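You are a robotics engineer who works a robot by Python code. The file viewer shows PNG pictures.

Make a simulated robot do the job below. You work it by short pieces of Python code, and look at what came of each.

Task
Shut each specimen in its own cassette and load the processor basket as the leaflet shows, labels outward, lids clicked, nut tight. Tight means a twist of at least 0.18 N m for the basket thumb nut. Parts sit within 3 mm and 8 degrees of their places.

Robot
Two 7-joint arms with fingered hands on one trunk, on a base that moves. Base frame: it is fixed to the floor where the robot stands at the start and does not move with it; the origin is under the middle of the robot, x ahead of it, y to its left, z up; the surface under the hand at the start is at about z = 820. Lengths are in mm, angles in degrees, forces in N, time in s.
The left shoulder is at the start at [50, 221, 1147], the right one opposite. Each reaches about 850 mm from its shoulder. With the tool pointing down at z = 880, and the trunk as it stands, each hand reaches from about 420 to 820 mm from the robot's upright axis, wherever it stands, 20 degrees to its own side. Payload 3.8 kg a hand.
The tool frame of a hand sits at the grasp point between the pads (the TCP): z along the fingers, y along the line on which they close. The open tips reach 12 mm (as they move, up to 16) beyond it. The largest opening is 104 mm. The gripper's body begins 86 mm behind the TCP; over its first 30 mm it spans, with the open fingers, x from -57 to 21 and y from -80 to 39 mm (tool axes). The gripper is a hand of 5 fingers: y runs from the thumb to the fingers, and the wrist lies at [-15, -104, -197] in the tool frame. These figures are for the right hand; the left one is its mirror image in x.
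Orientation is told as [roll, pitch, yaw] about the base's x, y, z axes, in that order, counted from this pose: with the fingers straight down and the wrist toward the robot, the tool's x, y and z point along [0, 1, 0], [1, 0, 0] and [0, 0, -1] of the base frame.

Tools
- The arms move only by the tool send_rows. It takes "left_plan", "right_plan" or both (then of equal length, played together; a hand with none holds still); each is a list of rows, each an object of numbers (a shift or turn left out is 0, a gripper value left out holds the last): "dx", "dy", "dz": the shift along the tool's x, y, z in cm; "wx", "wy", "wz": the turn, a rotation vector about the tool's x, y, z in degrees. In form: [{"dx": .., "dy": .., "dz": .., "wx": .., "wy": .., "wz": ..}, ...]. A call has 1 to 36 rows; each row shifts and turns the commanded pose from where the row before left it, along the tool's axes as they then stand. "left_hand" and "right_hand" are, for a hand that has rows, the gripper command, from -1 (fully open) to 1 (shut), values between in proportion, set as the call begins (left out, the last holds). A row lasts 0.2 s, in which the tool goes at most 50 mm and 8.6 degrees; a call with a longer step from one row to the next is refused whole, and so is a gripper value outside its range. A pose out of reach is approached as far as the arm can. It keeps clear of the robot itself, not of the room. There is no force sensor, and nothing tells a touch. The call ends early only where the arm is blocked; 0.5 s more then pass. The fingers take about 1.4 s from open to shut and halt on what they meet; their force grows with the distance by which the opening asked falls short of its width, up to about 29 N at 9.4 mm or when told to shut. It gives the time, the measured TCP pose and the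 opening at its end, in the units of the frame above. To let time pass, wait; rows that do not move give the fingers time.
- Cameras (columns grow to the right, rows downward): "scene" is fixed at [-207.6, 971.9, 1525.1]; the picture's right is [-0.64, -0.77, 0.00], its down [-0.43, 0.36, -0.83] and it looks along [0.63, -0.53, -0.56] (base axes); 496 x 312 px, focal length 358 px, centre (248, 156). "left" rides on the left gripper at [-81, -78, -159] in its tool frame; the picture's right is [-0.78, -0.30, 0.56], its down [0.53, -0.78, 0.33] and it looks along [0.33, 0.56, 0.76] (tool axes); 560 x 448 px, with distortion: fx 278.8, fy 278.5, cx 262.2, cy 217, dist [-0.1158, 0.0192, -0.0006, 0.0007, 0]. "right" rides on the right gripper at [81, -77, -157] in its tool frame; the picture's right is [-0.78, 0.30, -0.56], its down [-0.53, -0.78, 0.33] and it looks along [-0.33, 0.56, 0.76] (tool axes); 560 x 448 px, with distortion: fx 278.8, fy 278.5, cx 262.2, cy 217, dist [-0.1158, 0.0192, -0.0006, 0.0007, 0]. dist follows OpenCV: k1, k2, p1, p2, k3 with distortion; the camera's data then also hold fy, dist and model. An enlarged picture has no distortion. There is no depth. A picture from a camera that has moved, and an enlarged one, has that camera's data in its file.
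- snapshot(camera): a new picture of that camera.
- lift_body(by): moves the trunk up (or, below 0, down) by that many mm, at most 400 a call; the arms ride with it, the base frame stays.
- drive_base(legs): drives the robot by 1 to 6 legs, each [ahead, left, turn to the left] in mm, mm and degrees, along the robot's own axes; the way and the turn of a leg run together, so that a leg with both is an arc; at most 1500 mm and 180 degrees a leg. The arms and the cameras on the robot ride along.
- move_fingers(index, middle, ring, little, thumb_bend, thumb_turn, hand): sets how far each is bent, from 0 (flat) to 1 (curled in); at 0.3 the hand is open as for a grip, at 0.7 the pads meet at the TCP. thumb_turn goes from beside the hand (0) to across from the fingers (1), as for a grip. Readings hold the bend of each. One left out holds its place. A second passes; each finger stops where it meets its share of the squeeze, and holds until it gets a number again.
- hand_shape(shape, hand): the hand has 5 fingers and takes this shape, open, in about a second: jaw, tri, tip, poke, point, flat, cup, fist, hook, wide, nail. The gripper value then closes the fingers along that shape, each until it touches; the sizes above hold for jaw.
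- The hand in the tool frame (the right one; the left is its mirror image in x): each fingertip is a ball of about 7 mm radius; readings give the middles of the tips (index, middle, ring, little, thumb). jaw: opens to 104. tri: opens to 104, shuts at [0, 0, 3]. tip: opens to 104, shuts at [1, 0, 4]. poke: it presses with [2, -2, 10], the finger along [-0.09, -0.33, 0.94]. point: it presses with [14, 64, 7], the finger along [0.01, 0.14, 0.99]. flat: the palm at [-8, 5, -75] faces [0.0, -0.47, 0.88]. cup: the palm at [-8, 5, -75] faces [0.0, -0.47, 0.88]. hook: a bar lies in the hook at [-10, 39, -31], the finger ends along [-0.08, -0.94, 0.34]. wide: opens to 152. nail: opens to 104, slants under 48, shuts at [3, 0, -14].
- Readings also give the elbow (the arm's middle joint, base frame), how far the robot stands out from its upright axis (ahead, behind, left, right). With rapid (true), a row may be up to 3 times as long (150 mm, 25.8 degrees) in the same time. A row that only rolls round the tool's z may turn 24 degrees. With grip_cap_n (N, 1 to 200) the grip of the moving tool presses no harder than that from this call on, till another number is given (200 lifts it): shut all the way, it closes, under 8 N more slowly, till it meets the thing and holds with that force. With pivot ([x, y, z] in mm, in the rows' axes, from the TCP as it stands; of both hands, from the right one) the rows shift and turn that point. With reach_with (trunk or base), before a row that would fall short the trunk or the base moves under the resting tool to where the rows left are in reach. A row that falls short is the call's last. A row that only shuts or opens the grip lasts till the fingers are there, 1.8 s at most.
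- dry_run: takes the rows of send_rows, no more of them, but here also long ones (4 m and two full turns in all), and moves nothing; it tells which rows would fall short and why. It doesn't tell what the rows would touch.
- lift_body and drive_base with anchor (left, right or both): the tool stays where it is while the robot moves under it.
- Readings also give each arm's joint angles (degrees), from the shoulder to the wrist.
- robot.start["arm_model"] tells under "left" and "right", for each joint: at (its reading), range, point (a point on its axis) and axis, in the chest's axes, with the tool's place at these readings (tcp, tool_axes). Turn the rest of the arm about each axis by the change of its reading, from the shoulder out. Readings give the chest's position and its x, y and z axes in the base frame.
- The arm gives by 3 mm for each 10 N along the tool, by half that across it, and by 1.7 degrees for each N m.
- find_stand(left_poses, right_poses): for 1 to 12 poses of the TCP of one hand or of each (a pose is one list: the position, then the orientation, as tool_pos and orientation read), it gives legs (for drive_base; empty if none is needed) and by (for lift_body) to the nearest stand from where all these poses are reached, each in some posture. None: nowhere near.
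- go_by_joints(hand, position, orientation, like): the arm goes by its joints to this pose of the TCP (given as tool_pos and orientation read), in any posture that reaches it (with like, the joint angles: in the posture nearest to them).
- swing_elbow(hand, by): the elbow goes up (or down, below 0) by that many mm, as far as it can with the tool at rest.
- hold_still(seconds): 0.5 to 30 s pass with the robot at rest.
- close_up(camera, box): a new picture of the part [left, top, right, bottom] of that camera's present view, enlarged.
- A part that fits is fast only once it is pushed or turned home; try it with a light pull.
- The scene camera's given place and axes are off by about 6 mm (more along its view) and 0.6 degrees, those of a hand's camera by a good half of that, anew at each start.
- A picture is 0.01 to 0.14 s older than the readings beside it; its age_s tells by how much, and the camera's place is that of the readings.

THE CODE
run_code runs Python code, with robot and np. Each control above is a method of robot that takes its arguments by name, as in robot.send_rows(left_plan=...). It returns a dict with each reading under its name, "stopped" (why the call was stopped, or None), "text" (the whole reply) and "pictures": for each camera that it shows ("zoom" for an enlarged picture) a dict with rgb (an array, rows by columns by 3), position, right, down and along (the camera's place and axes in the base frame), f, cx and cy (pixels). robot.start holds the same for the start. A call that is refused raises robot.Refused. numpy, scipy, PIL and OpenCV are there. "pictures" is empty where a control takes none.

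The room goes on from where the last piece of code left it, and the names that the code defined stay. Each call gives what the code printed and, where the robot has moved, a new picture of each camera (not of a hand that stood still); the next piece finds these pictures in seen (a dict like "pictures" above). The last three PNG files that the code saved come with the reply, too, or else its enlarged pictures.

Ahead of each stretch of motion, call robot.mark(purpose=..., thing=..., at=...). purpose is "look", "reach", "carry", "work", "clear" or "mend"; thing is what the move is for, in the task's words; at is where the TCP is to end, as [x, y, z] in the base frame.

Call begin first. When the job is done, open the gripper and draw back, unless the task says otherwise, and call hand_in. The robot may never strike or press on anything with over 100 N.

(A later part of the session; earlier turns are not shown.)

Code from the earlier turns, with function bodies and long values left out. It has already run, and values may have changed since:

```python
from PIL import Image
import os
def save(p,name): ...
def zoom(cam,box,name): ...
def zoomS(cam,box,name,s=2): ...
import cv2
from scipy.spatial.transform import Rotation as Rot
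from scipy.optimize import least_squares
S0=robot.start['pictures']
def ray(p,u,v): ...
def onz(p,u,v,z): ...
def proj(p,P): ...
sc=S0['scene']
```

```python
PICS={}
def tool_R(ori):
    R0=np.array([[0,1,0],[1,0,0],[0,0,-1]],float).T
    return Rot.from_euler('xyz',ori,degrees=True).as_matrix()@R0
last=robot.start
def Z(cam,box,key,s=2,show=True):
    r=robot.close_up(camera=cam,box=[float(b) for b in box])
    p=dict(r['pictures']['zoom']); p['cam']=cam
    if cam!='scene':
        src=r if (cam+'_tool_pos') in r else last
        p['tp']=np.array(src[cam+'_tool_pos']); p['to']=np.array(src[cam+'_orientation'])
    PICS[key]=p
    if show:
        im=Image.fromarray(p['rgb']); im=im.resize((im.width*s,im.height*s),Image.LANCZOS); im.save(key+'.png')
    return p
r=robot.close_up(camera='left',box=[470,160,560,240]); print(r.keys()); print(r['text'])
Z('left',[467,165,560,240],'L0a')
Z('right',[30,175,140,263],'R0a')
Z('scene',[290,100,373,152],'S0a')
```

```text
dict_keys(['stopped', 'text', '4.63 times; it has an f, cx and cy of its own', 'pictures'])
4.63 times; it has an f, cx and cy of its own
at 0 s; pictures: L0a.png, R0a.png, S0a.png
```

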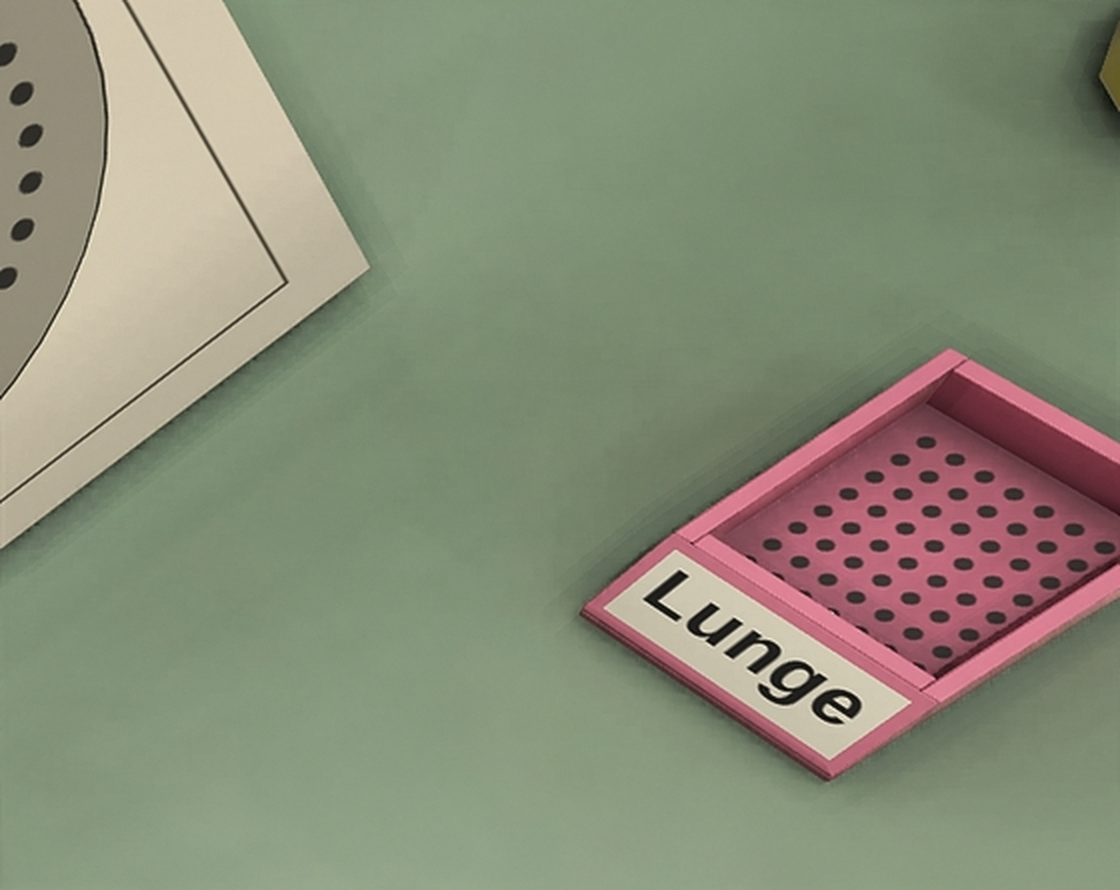

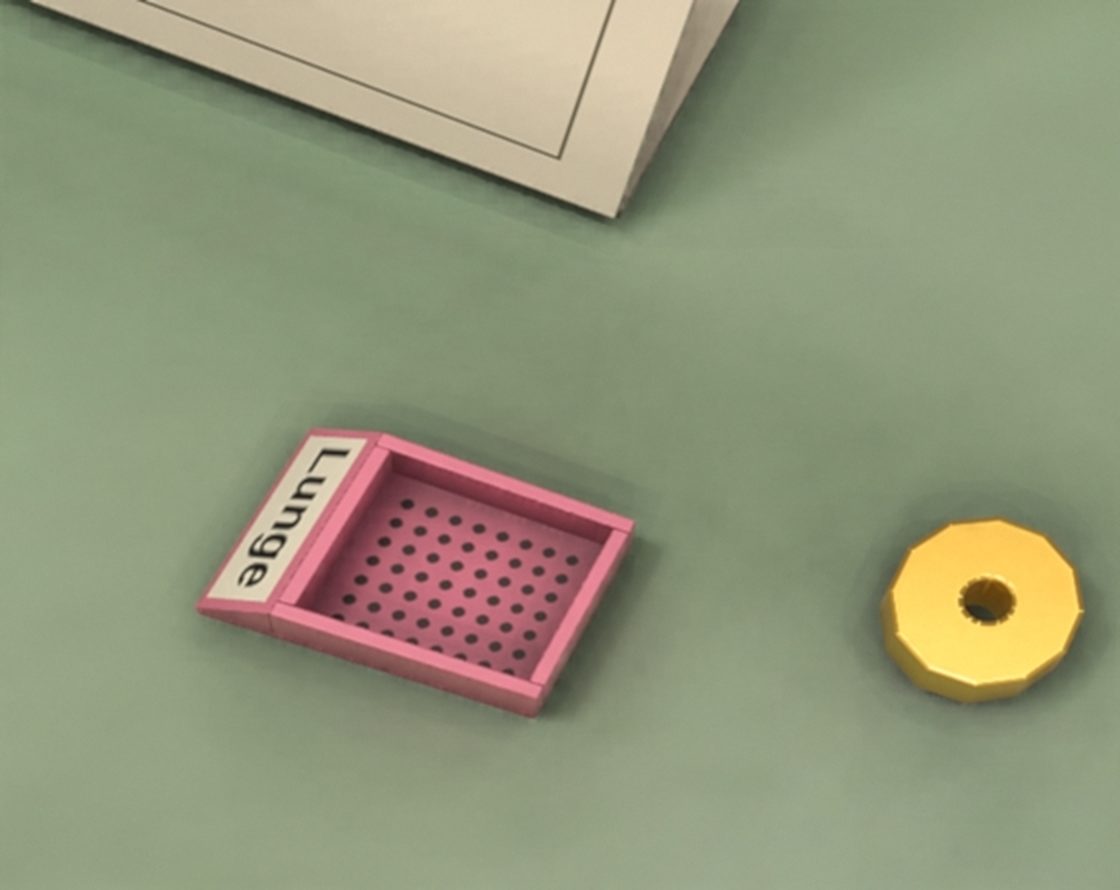

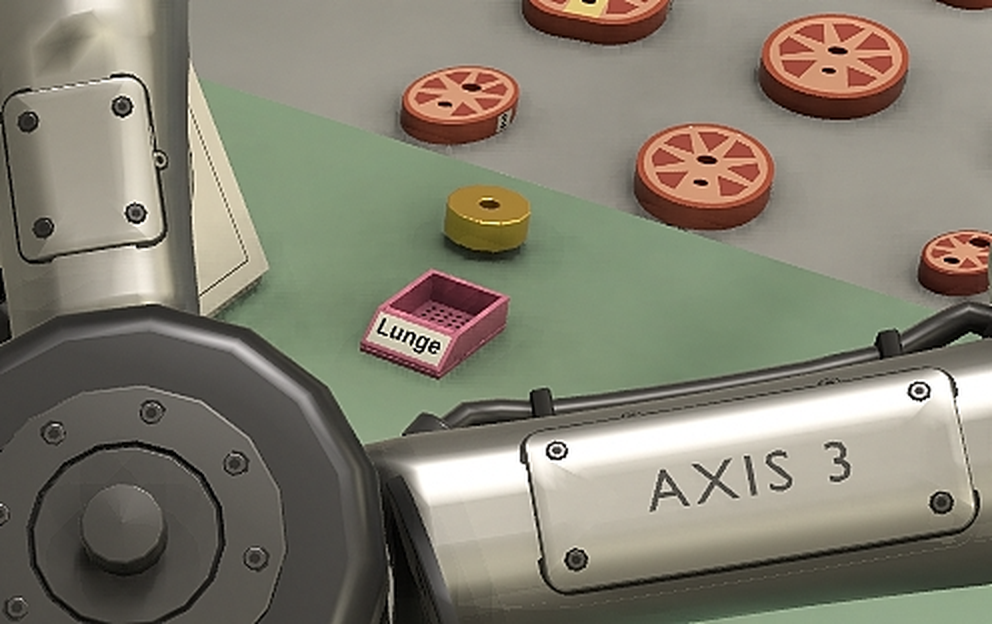

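```python
Z('scene',[222,140,305,192],'S0b')
Z('left',[245,345,355,433],'L0b')
Z('scene',[125,170,240,250],'S0c')
```

```text
at 0 s; pictures: S0b.png, L0b.png, S0c.png
```

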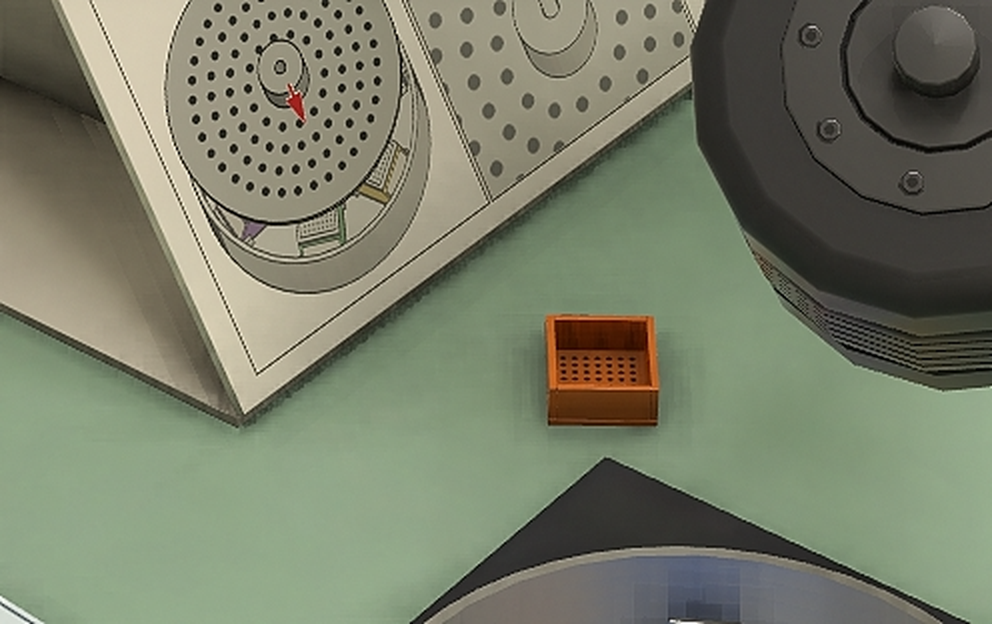

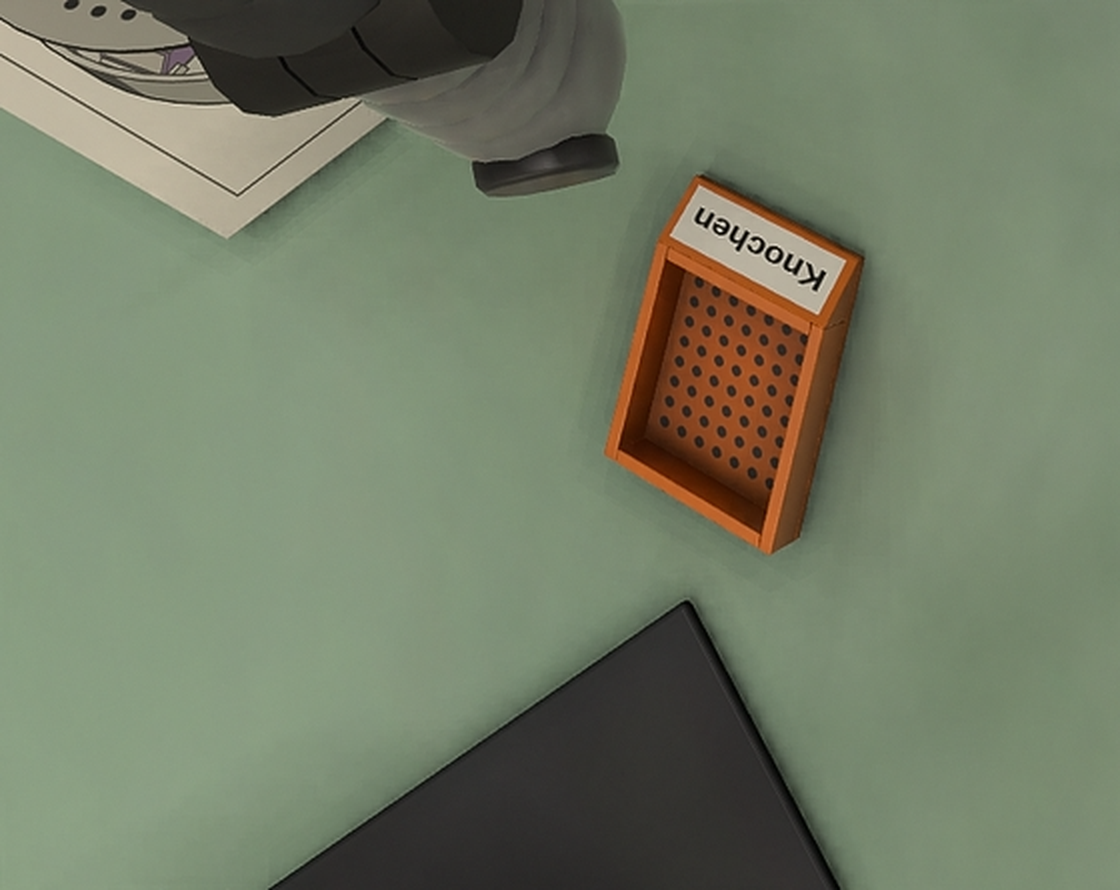

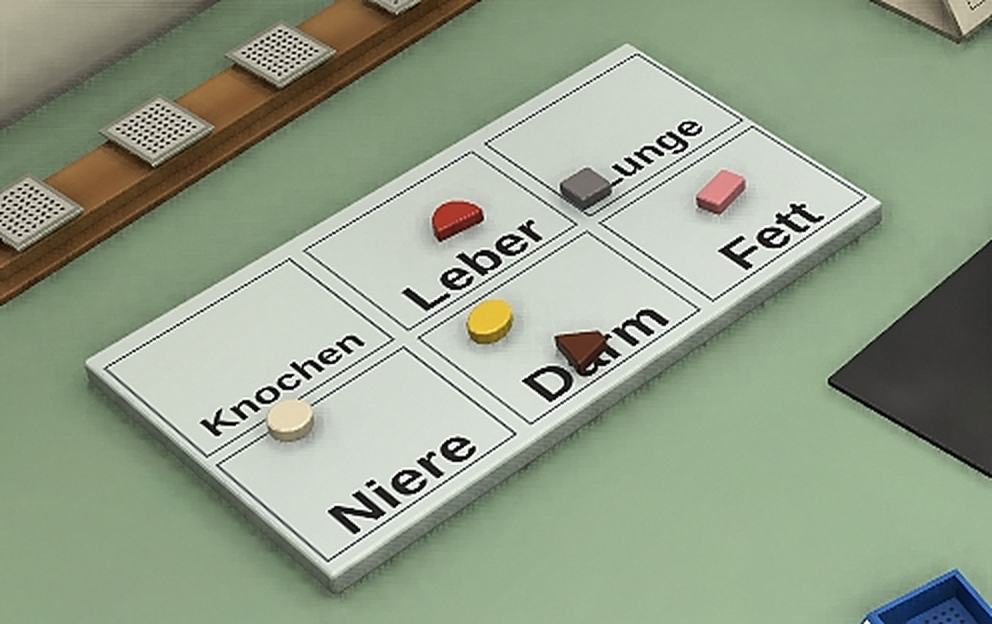

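```python
Z('left',[125,340,245,448],'L0c')
Z('left',[0,0,260,230],'L0d')
Z('scene',[150,10,260,140],'S0d')
```

```text
at 0 s; pictures: L0c.png, L0d.png, S0d.png
```

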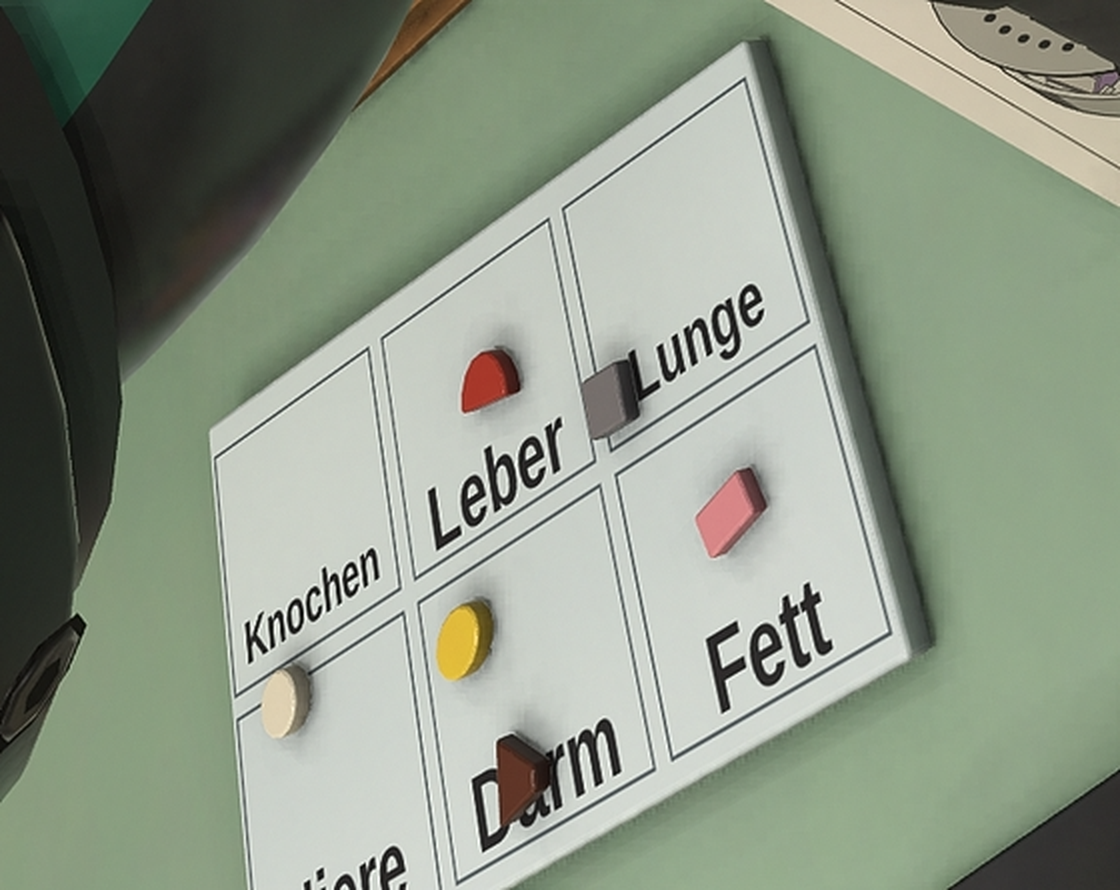

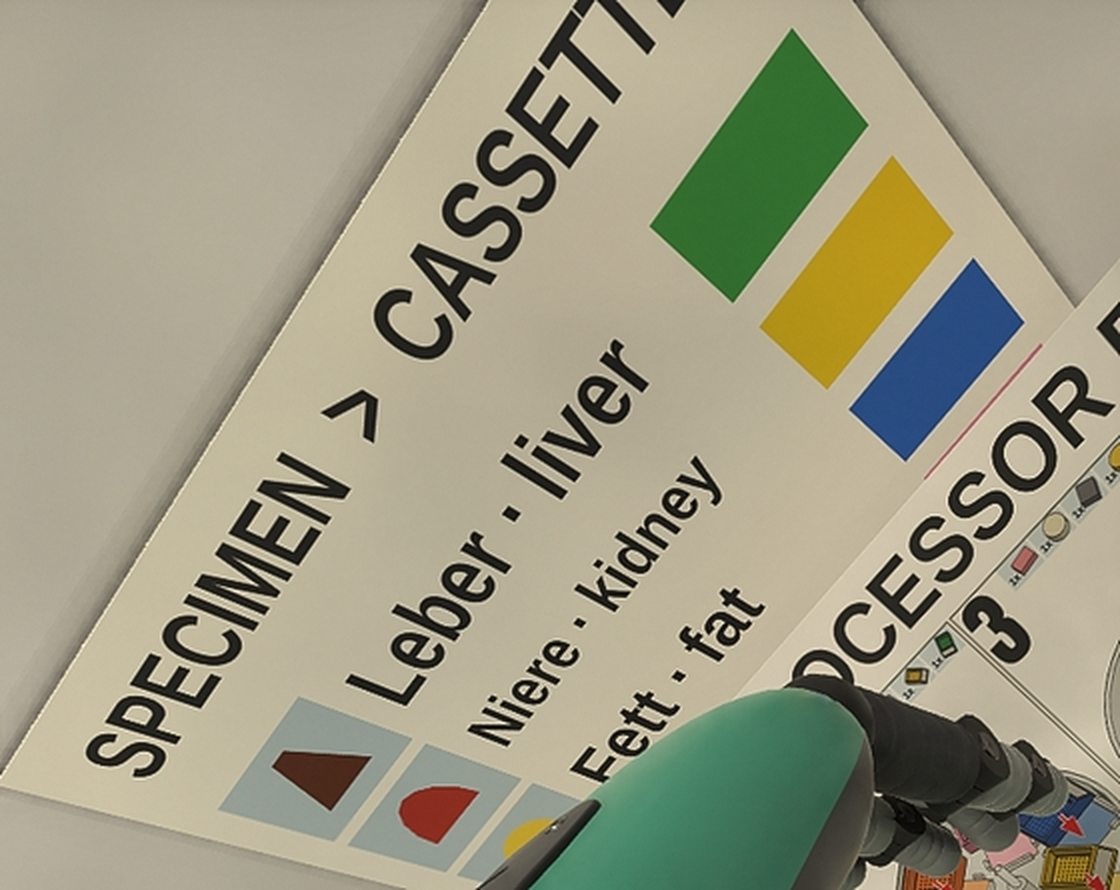

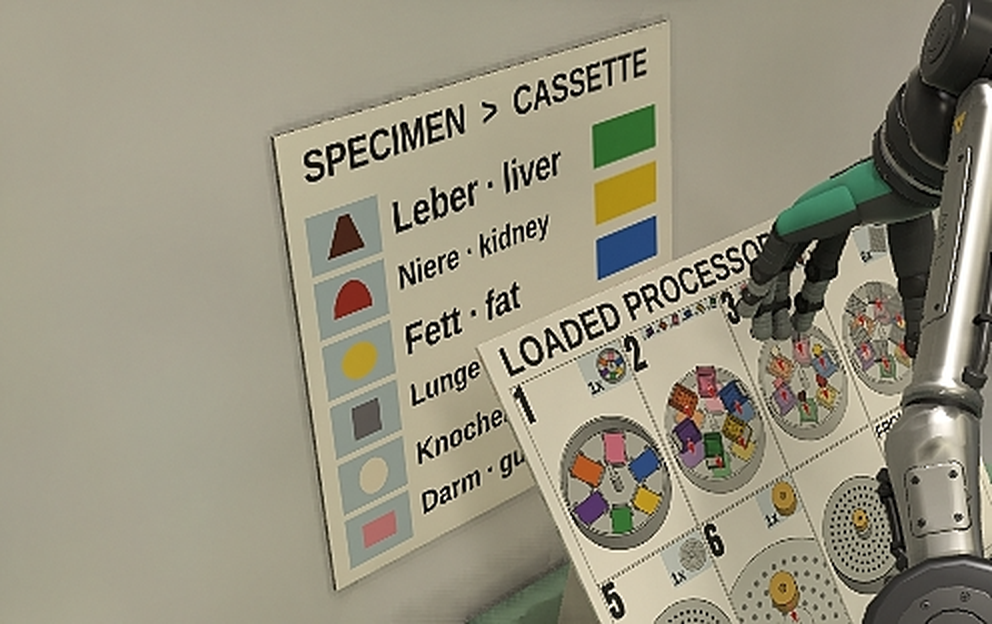

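```python
OBS=[]  # (pic, point, u, v, sigma) in picture px
def ob(pic,s=2,sig=0.7,**kw):
    for k,(U,V) in kw.items(): OBS.append((pic,k,U/s,V/s,sig))
ob('L0a',lfR=(287,283),pkA=(951,349),pkl1=(678,550),pkl2=(605,608),pkl3=(829,759),pkl4=(910,702))
ob('R0a',lfR=(560,158),pkA=(634,522),pkl1=(367,439),pkl2=(311,436),pkl3=(207,597),pkl4=(266,602),nut=(988,600),pkB=(541,699))
ob('S0a',lfR=(247,263),pkA=(432,269),pkl1=(380,314),pkl2=(366,340),pkl3=(437,364),pkl4=(449,336),nut=(489,204),pkB=(510,298))
ob('S0b',lfL=(257,374),mat4=(606,458),orA=(548,389),orB=(659,389),orC=(655,316),orD=(546,316))
ob('L0b',lfL=(239,195),mat4=(687,601),orA=(605,455),orB=(771,554),orC=(821,326),orD=(659,242))
ob('S0c',b1=(636,54),b2=(742,120),b3=(752,126),b4=(866,198),b5=(712,299),b6=(699,309),b7=(531,423),b8=(486,144),b9=(473,152),b10=(304,250),b11=(290,259),b12=(104,369),b13=(419,338),b14=(407,329),b15=(601,218))
ob('L0c',b1=(745,78),b2=(809,322),b3=(815,346),b4=(890,633),b5=(672,759),b6=(654,770),b7=(456,882),b8=(563,209),b9=(549,219),b10=(383,338),b11=(369,348),b12=(215,458),b13=(418,603),b14=(415,579),b15=(616,475))
ob('L0d',c1=(792,28),c2=(868,124),c3=(733,302),c4=(650,226),c5=(973,258),c6=(906,461),c7=(299,697),c8=(219,808))
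ob('S0d',c1=(654,104),c2=(655,147),c3=(594,168),c4=(592,125),c5=(656,215),c6=(598,279),c7=(377,196),c8=(312,277))
OBS=[o for o in OBS if o[1] not in('c7','c8')]
CAL={'scene':np.zeros(6),'left':np.zeros(6),'right':np.zeros(6)}
def corr(p,c=None):
    c=CAL[p['cam']] if c is None else c
    R=np.array([p['right'],p['down'],p['along']],float).T
    U,_,Vt=np.linalg.svd(R); R=U@Vt
    R2=R@Rot.from_rotvec(np.radians(c[3:])).as_matrix()
    q=dict(p); q['position']=np.array(p['position'])+R@c[:3]; q['right'],q['down'],q['along']=R2.T
    return q
def tri(rays):
    A=np.zeros((3,3));b=np.zeros(3)
    for o,d in rays:
        M=np.eye(3)-np.outer(d,d);A+=M;b+=M@o
    return np.linalg.solve(A,b)
PT={}
def BA(extra=None,verbose=True):
    global PT
    names=sorted({o[1] for o in OBS}); names=[n for n in names if len({o[0] for o in OBS if o[1]==n})>1]
    ob_=[o for o in OBS if o[1] in names]
    X0=[tri([ray(corr(PICS[o[0]]),o[2],o[3]) for o in ob_ if o[1]==n]) for n in names]
    cams=['scene','left','right']
    x0=np.concatenate([CAL[c] for c in cams]+X0)
    pri={'scene':np.array([4,4,6,.4,.4,.4]),'left':np.array([2.2,2.2,3.3,.22,.22,.22]),'right':np.array([2.2,2.2,3.3,.22,.22,.22])}
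    pics=sorted({o[0] for o in ob_})
    idx={k:[i for i,o in enumerate(ob_) if o[0]==k] for k in pics}
    pi=np.array([names.index(o[1]) for o in ob_]); uv=np.array([o[2:4] for o in ob_]); sg=np.array([o[4] for o in ob_])
    def f(x):
        C={c:x[6*i:6*i+6] for i,c in enumerate(cams)}; X=x[18:].reshape(-1,3)
        r=np.zeros((len(ob_),2))
        for k in pics:
            r[idx[k]]=proj(corr(PICS[k],C[PICS[k]['cam']]),X[pi[idx[k]]])-uv[idx[k]]
        out=[(r/sg[:,None]).ravel()]+[C[c]/pri[c] for c in cams]
        if extra: out.append(np.array(extra(dict(zip(names,X)))))
        return np.concatenate(out)
    s=least_squares(f,x0,loss='soft_l1',f_scale=2)
    for i,c in enumerate(cams): CAL[c]=s.x[6*i:6*i+6]
    PT=dict(zip(names,s.x[18:].reshape(-1,3)))
    r=s.fun[:2*len(ob_)].reshape(-1,2)
    if verbose:
        print('rms',r.std()); 
        for c in cams: print(c,np.round(CAL[c],2).tolist())
        for o,e in zip(ob_,r):
            if np.hypot(*e)>2: print('big',o[:2],e)
    return s
def ex(P):
    z=np.array([P['b%d'%i][2] for i in range(1,16)])
    z2=np.array([P[k][2] for k in ['pkA','pkB','orA','orB','orC','orD']])
    return list((z-z.mean())/0.3)+list((z2-z2.mean())/0.3)+[(P['lfL'][2]-P['lfR'][2])/0.3]
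BA(ex)
for k,v in PT.items(): print(k,v)
```

```text
rms 0.44640913316239356
scene [-2.78, 3.31, 1.09, 0.18, 0.2, 0.21]
left [2.97, -0.54, -1.44, -0.46, -0.18, -0.11]
right [-0.19, -1.84, -3.76, 0.02, -0.05, 0.21]
big ('S0b', 'orC') [-2.1 -0.2]
big ('S0c', 'b15') [0.2 2.1]
b1 [537.4 530.7 865.9]
b10 [519.  683.3 865.8]
b11 [518.1 689.4 865.9]
b12 [509.4 763.2 865.8]
b13 [454.2 675.5 865.8]
b14 [459.9 676.3 865.9]
b15 [463.9 595.4 866.2]
b2 [478.  523.4 865.9]
b3 [472.6 522.7 865.9]
b4 [413.5 515.6 865.8]
b5 [404.9 588.8 865.9]
b6 [404.  595.1 865.9]
b7 [395.5 668.2 865.9]
b8 [528.2 603.8 865.9]
b9 [527.5 609.7 865.9]
c1 [ 778.8  183.5 1183. ]
c2 [ 778.7  183.4 1153.1]
c3 [ 764.   250.4 1153.4]
c4 [ 764.2  250.6 1183.1]
c5 [ 778.5  183.6 1102. ]
c6 [ 764.   250.2 1072.3]
lfL [474.4 415.1 867. ]
lfR [550.8  20.1 866.9]
mat4 [399.7 362.5 857.7]
nut [521.9 -63.2 870.4]
orA [420.8 362.8 867.6]
orB [402.5 341.6 867.7]
orC [426.5 320.7 867.8]
orD [444.4 341.6 867.6]
pkA [508.6 -18.6 867.9]
pkB [481.6 -23.5 867.6]
pkl1 [502.   13.7 867.1]
pkl2 [500.9  20.6 860.2]
pkl3 [476.4  16.7 860.3]
pkl4 [477.6   9.7 867. ]
at 0 s; pictures: none, as the robot has not moved
```

```python
from PIL import ImageDraw
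CUR={k:dict(v,cam=k) for k,v in S0.items()}
def ZP(cam,P,rad,key,show=False,s=2):
    p=corr(CUR[cam]); P=np.array(P,float)
    pts=np.array([P+np.array([a,b,c]) for a in(-rad,rad) for b in(-rad,rad) for c in (-3,3)])
    uv=proj(p,pts); H,W=p['rgb'].shape[:2]
    l,t=uv.min(0); r,b=uv.max(0)
    cx,cy=(l+r)/2,(t+b)/2; w=max(r-l,(b-t)*W/H,W/6); h=w*H/W
    w=min(w,W);h=min(h,H)
    l=np.clip(cx-w/2,0,W-w); t=np.clip(cy-h/2,0,H-h)
    return Z(cam,[l,t,l+w,t+h],key,s=s,show=show)
def ortho(p,c,z,half,n=900,grid=10,name=None,marks=None):
    q=corr(p); res=2*half/n
    j,i=np.meshgrid(np.arange(n)+.5,np.arange(n)+.5)
    P=np.stack([c[0]+half-i*res,c[1]+half-j*res,np.full(i.shape,z)],-1).reshape(-1,3)
    uv=proj(q,P).reshape(n,n,2).astype(np.float32)-0.5
    im=cv2.remap(p['rgb'],uv[...,0],uv[...,1],cv2.INTER_CUBIC)
    if name:
        I=Image.fromarray(im); d=ImageDraw.Draw(I)
        if grid:
            for x in np.arange(np.ceil((c[0]-half)/grid)*grid,c[0]+half,grid):
                y=(c[0]+half-x)/res; d.line([(0,y),(12,y)],fill=(255,255,0)); d.text((14,y-5),'%d'%x,fill=(255,255,0))
            for y in np.arange(np.ceil((c[1]-half)/grid)*grid,c[1]+half,grid):
                x=(c[1]+half-y)/res; d.line([(x,0),(x,12)],fill=(255,255,0)); d.text((x-8,14),'%d'%y,fill=(255,255,0))
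        for m in marks or []:
            pts=[((c[1]+half-a[1])/res,(c[0]+half-a[0])/res) for a in m]
            d.line(pts,fill=(0,255,255),width=1)
        I.save(name)
    return im
def o2w(c,half,U,V,n=900):
    res=2*half/n; return np.array([c[0]+half-V*res,c[1]+half-U*res])
ZP('scene',[270,465,862],70,'Sbask',show=True)
ortho(PICS['Sbask'],(270,465),861,90,name='o1.png')
ZP('scene',[465,640,870],70,'Sspec')
ortho(PICS['Sspec'],(465,640),871,112.5,name='o2.png')
```

```text
at 0 s; pictures: Sbask.png, o1.png, o2.png
```

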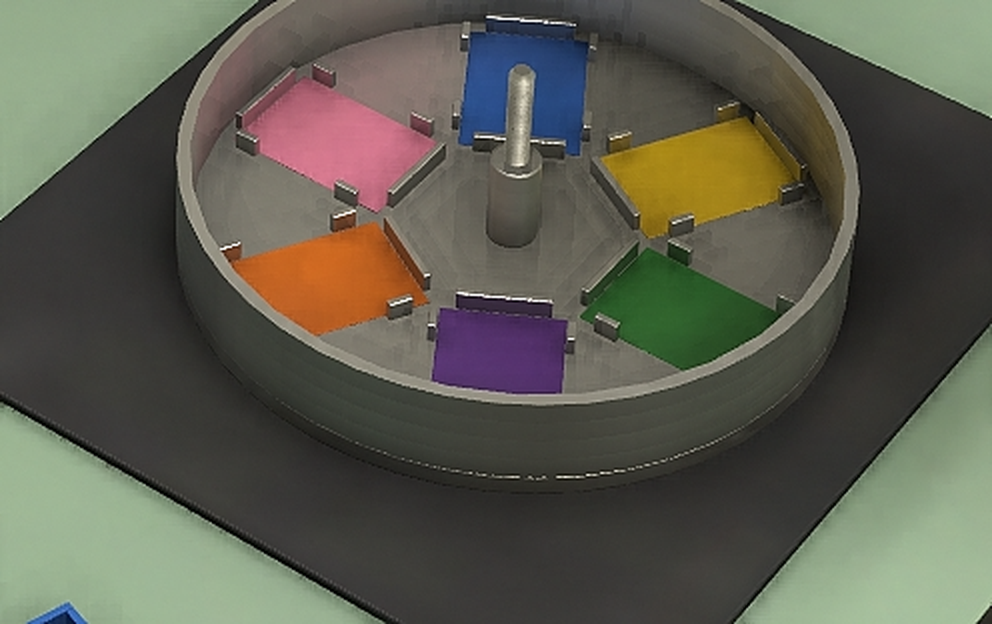

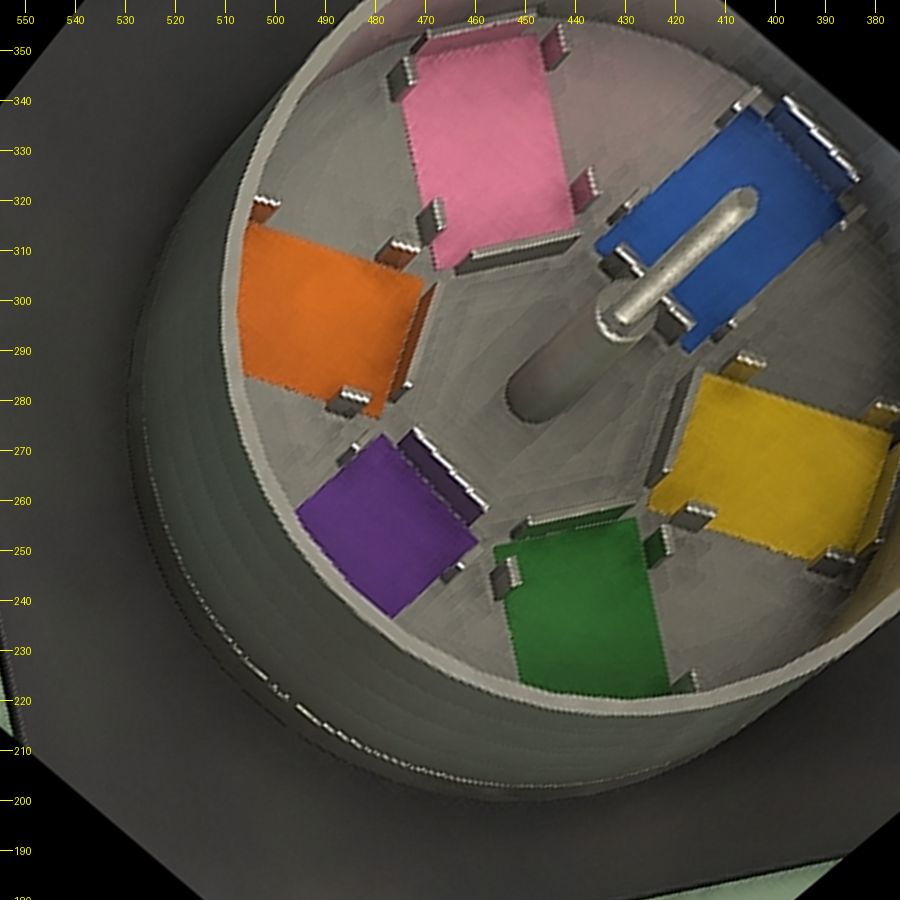

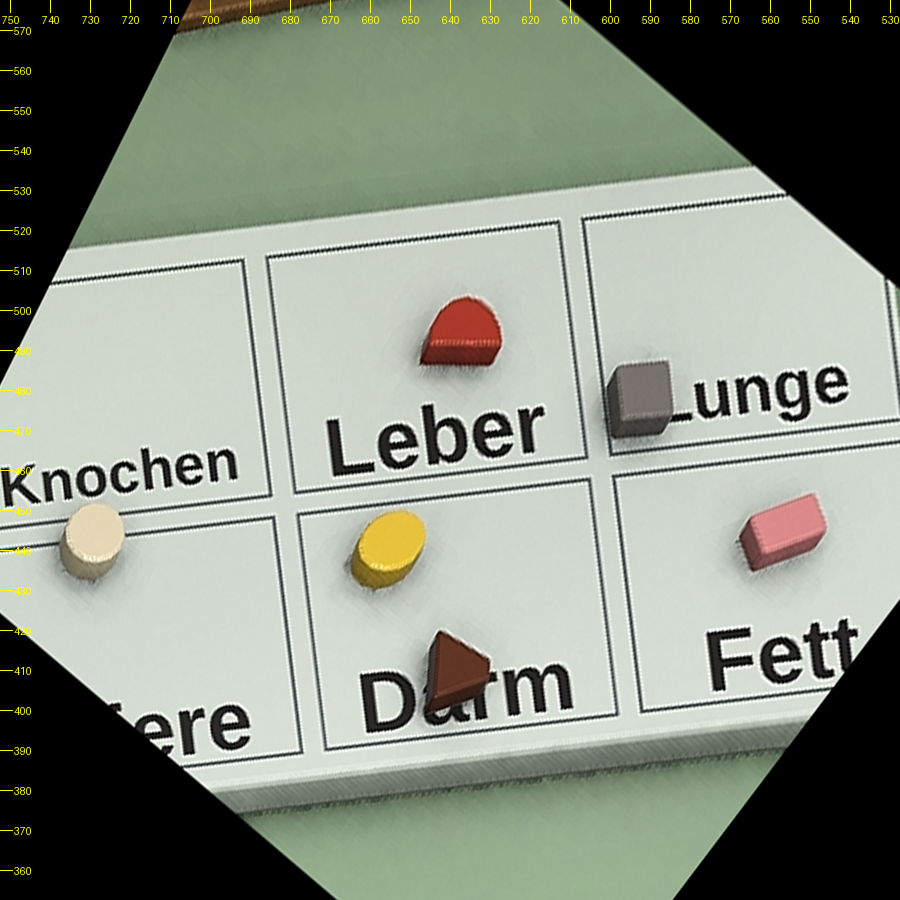

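```python
def sheet(items,name,n=450,cols=3):
    ims=[]
    for (p,c,z,half) in items:
        ortho(p,c,z,half,n=n,name='tmp_o.png'); ims.append(np.array(Image.open('tmp_o.png')))
    os.remove('tmp_o.png')
    while len(ims)%cols: ims.append(np.zeros_like(ims[0]))
    Image.fromarray(np.vstack([np.hstack(ims[i:i+cols]) for i in range(0,len(ims),cols)])).save(name)
ZC=867.7
g={'purple':('scene',(207,275)),'blue':('scene',(238,251)),'orange':('left',(321,384)),'pink':('right',(70,232)),'green':('right',(152,130)),'yellow':('right',(14,319))}
items=[]
for k,(cam,uv) in g.items():
    P=onz(corr(CUR[cam]),*uv,ZC-4); c=np.round(P[:2]/5)*5
    p=ZP(cam,P,30,'c0'+k); items.append((p,c,ZC,37.5)); print(k,c)
sheet(items,'o1.png')
items=[]
for i,uv in enumerate([(103,209),(122,197),(139,187),(155,177),(170,168),(183,160)]):
    P=onz(corr(CUR['scene']),*uv,872); c=np.round(P[:2]/5)*5
    p=ZP('scene',P,30,'lid0%d'%i); items.append((p,c,872,37.5)); print(i,c)
sheet(items,'o2.png')
```

```text
purple [235. 720.]
blue [245. 625.]
orange [425. 340.]
pink [490.  -0.]
green [700.  -0.]
yellow [380. -10.]
0 [580. 810.]
1 [595. 750.]
2 [605. 695.]
3 [620. 640.]
4 [630. 580.]
5 [640. 525.]
at 0 s; pictures: o1.png, o2.png
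```

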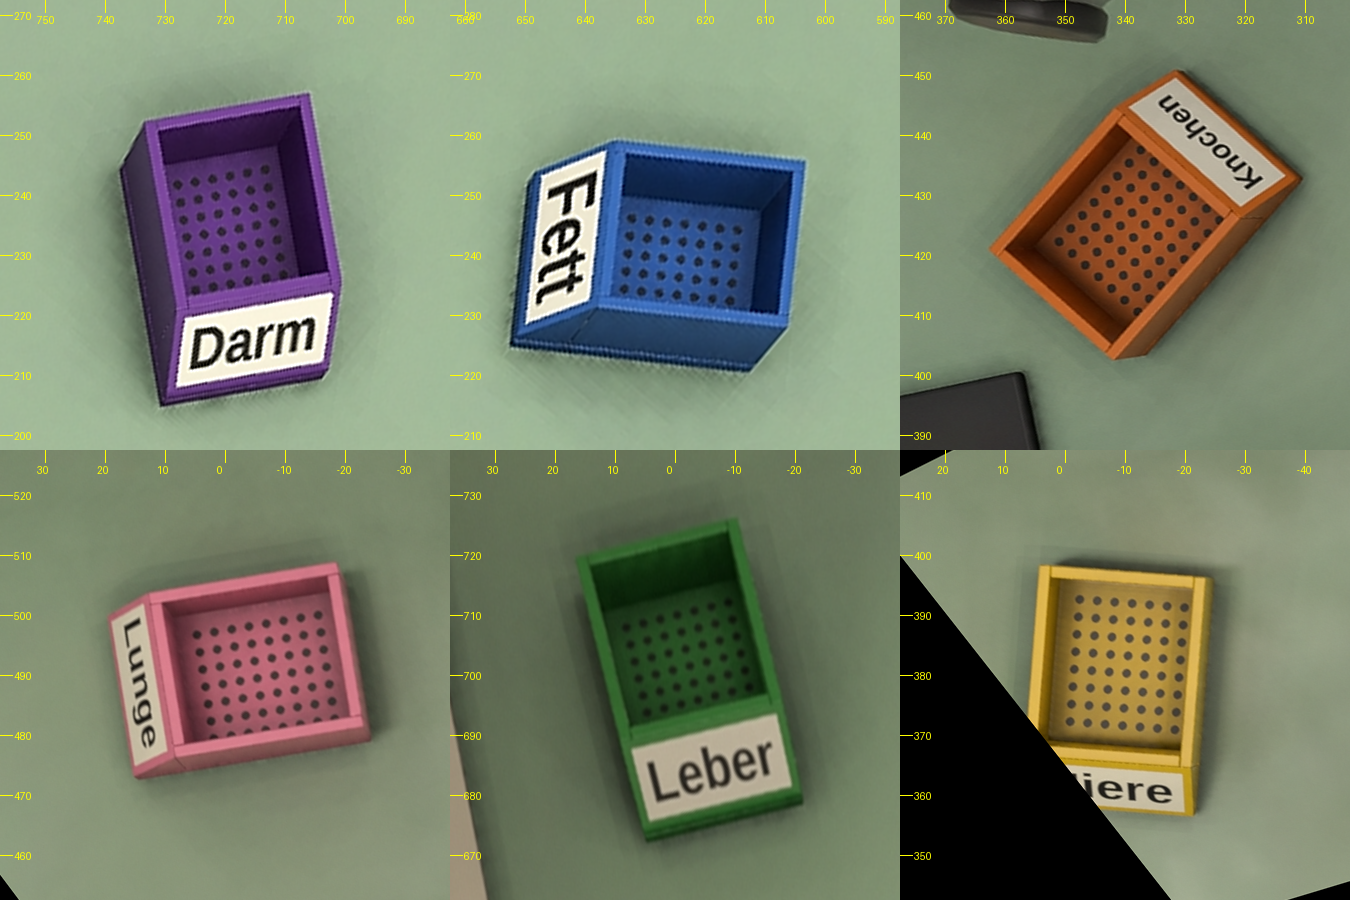

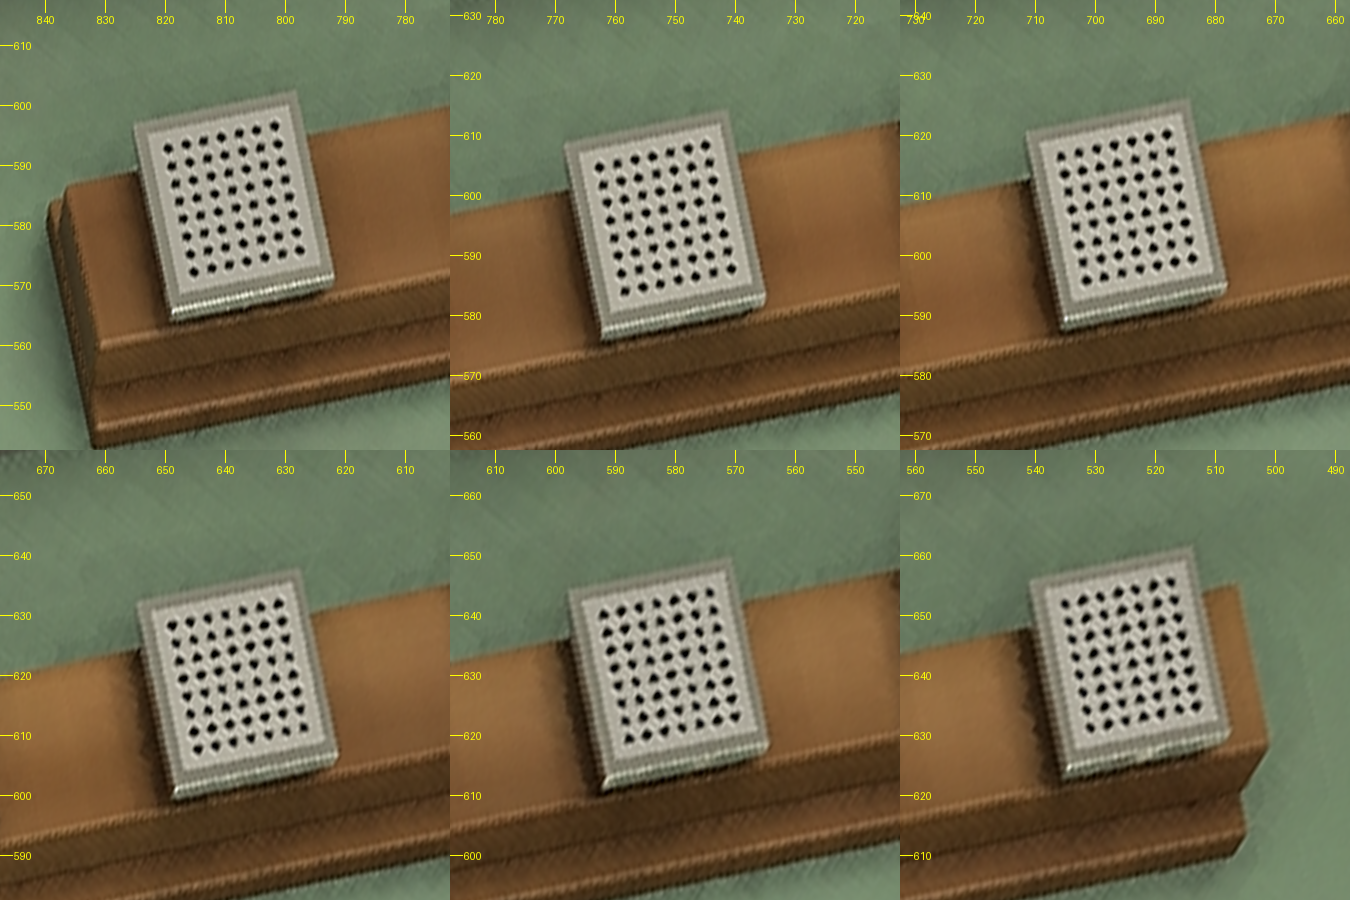

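```python
import time
TH=11.5
def Rz(a): return Rot.from_euler('z',a,degrees=True).as_matrix()
def toT(P): P=np.array(P,float); return Rz(-TH)[:2,:2]@P[:2]
def fromT(P): return Rz(TH)[:2,:2]@np.array(P[:2],float)
scn=corr(CUR['scene'])
for n,(u,v) in dict(edge1=(270,310),edge2=(386,165),wall=(0,257),wall2=(200,140)).items():
    P=onz(scn,u,v,856); print(n,P,toT(P))
for n,(u,v) in dict(corner=(202,125),edge=(105,445)).items():
    P=onz(corr(CUR['right']),u,v,856); print(n,P,toT(P))
for n,(u,v) in dict(leg=(348,290),base1=(331,312),base2=(345,288),base3=(375,270)).items():
    for z in (0,200,300): 
        P=onz(scn,u,v,z); print(n,P,toT(P))
AM=robot.start['arm_model']
def fk(hand,q):
    m=AM[hand]; T=np.eye(4); pts=[]; axs=[]
    for i in range(7):
        a=np.array(m['axis'][i]); a=a/np.linalg.norm(a); p=np.array(m['point'][i])
        pts.append(T[:3,:3]@p+T[:3,3]); axs.append(T[:3,:3]@a)
        R=cv2.Rodrigues(a*np.radians(q[i]-m['at'][i]))[0]; M=np.eye(4); M[:3,:3]=R; M[:3,3]=p-R@p; T=T@M
    return T[:3,:3]@np.array(m['tcp'])+T[:3,3], T[:3,:3]@np.array(m['tool_axes']).T, np.array(pts), np.array(axs)
def rows_between(p0,R0,p1,R1):
    d=R0.T@(np.array(p1)-np.array(p0))/10; w=Rot.from_matrix(R0.T@R1).as_rotvec(degrees=True)
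    return dict(dx=float(d[0]),dy=float(d[1]),dz=float(d[2]),wx=float(w[0]),wy=float(w[1]),wz=float(w[2]))
def poses_to_rows(p0,R0,poses):
    rows=[]
    for p,R in poses:
        rows.append(rows_between(p0,R0,p,R)); p0,R0=np.array(p),R
    return rows
def RY(yaw,pitch=0,roll=0): return tool_R([roll,pitch,yaw])
p0=np.array(last['left_tool_pos']);R0=tool_R(last['left_orientation'])
r=robot.dry_run(left_plan=poses_to_rows(p0,R0,[((425,340,950),RY(-60)),((425,340,870),RY(-131))]))
print(r)
print(robot.find_stand(right_poses=[[707,-1,866,0,0,104.5],[233,437,870,0,0,101.5]]))
print(robot.find_stand(right_poses=[[707,-1,866,0,0,104.5]]))
Z('scene',[300,160,496,312],'z1')
```

```text
edge1 [ 88.8 666.1 856. ] [219.8 635. ]
edge2 [216.6  38.1 856. ] [219.8  -5.8]
wall [ 597.1 1054.8  856. ] [795.4 914.5]
wall2 [728.6 404.3 856. ] [794.6 250.9]
corner [786.  -61.8 856. ] [ 757.9 -217.2]
edge [ 294.2 -163.   856. ] [ 255.8 -218.4]
leg [299.5 -93.3   0. ] [ 274.9 -151.1]
leg [233.   47.1 200. ] [237.7  -0.3]
leg [199.8 117.2 300. ] [219.1  75.1]
base1 [279.   62.2   0. ] [285.8   5.3]
base1 [215.2 182.1 200. ] [247.2 135.5]
base1 [183.3 242.  300. ] [227.9 200.6]
base2 [315.9 -91.4   0. ] [ 291.4 -152.5]
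base2 [247.3  48.7 200. ] [252.   -1.5]
base2 [212.9 118.8 300. ] [232.3  73.9]
base3 [ 281.8 -296.5    0. ] [ 217.  -346.7]
base3 [ 217.6 -129.4  200. ] [ 187.4 -170.2]
base3 [185.5 -45.9 300. ] [172.7 -82. ]
{'stopped': None, 'text': 'every row is in reach\nleft fingertips at the last pose, as now bent (base frame): [[382.0, 301.0, 868.0], [394.0, 289.0, 867.0], [406.0, 277.0, 871.0], [420.0, 269.0, 890.0], [464.0, 385.0, 869.0]]', 'every row is in reach': '', 'left fingertips at the last pose, as now bent (base frame)': [[382.0, 301.0, 868.0], [394.0, 289.0, 867.0], [406.0, 277.0, 871.0], [420.0, 269.0, 890.0], [464.0, 385.0, 869.0]], 'pictures': {}}
{'stopped': None, 'text': 'legs: [[0.0, 0.0, 60.0]]\nby: -100.0', 'legs': [[0.0, 0.0, 60.0]], 'by': -100.0, 'pictures': {}}
{'stopped': None, 'text': 'legs: [[0.0, 0.0, 60.0]]\nby: -100.0', 'legs': [[0.0, 0.0, 60.0]], 'by': -100.0, 'pictures': {}}
at 0 s; pictures: scene, z1.png
```

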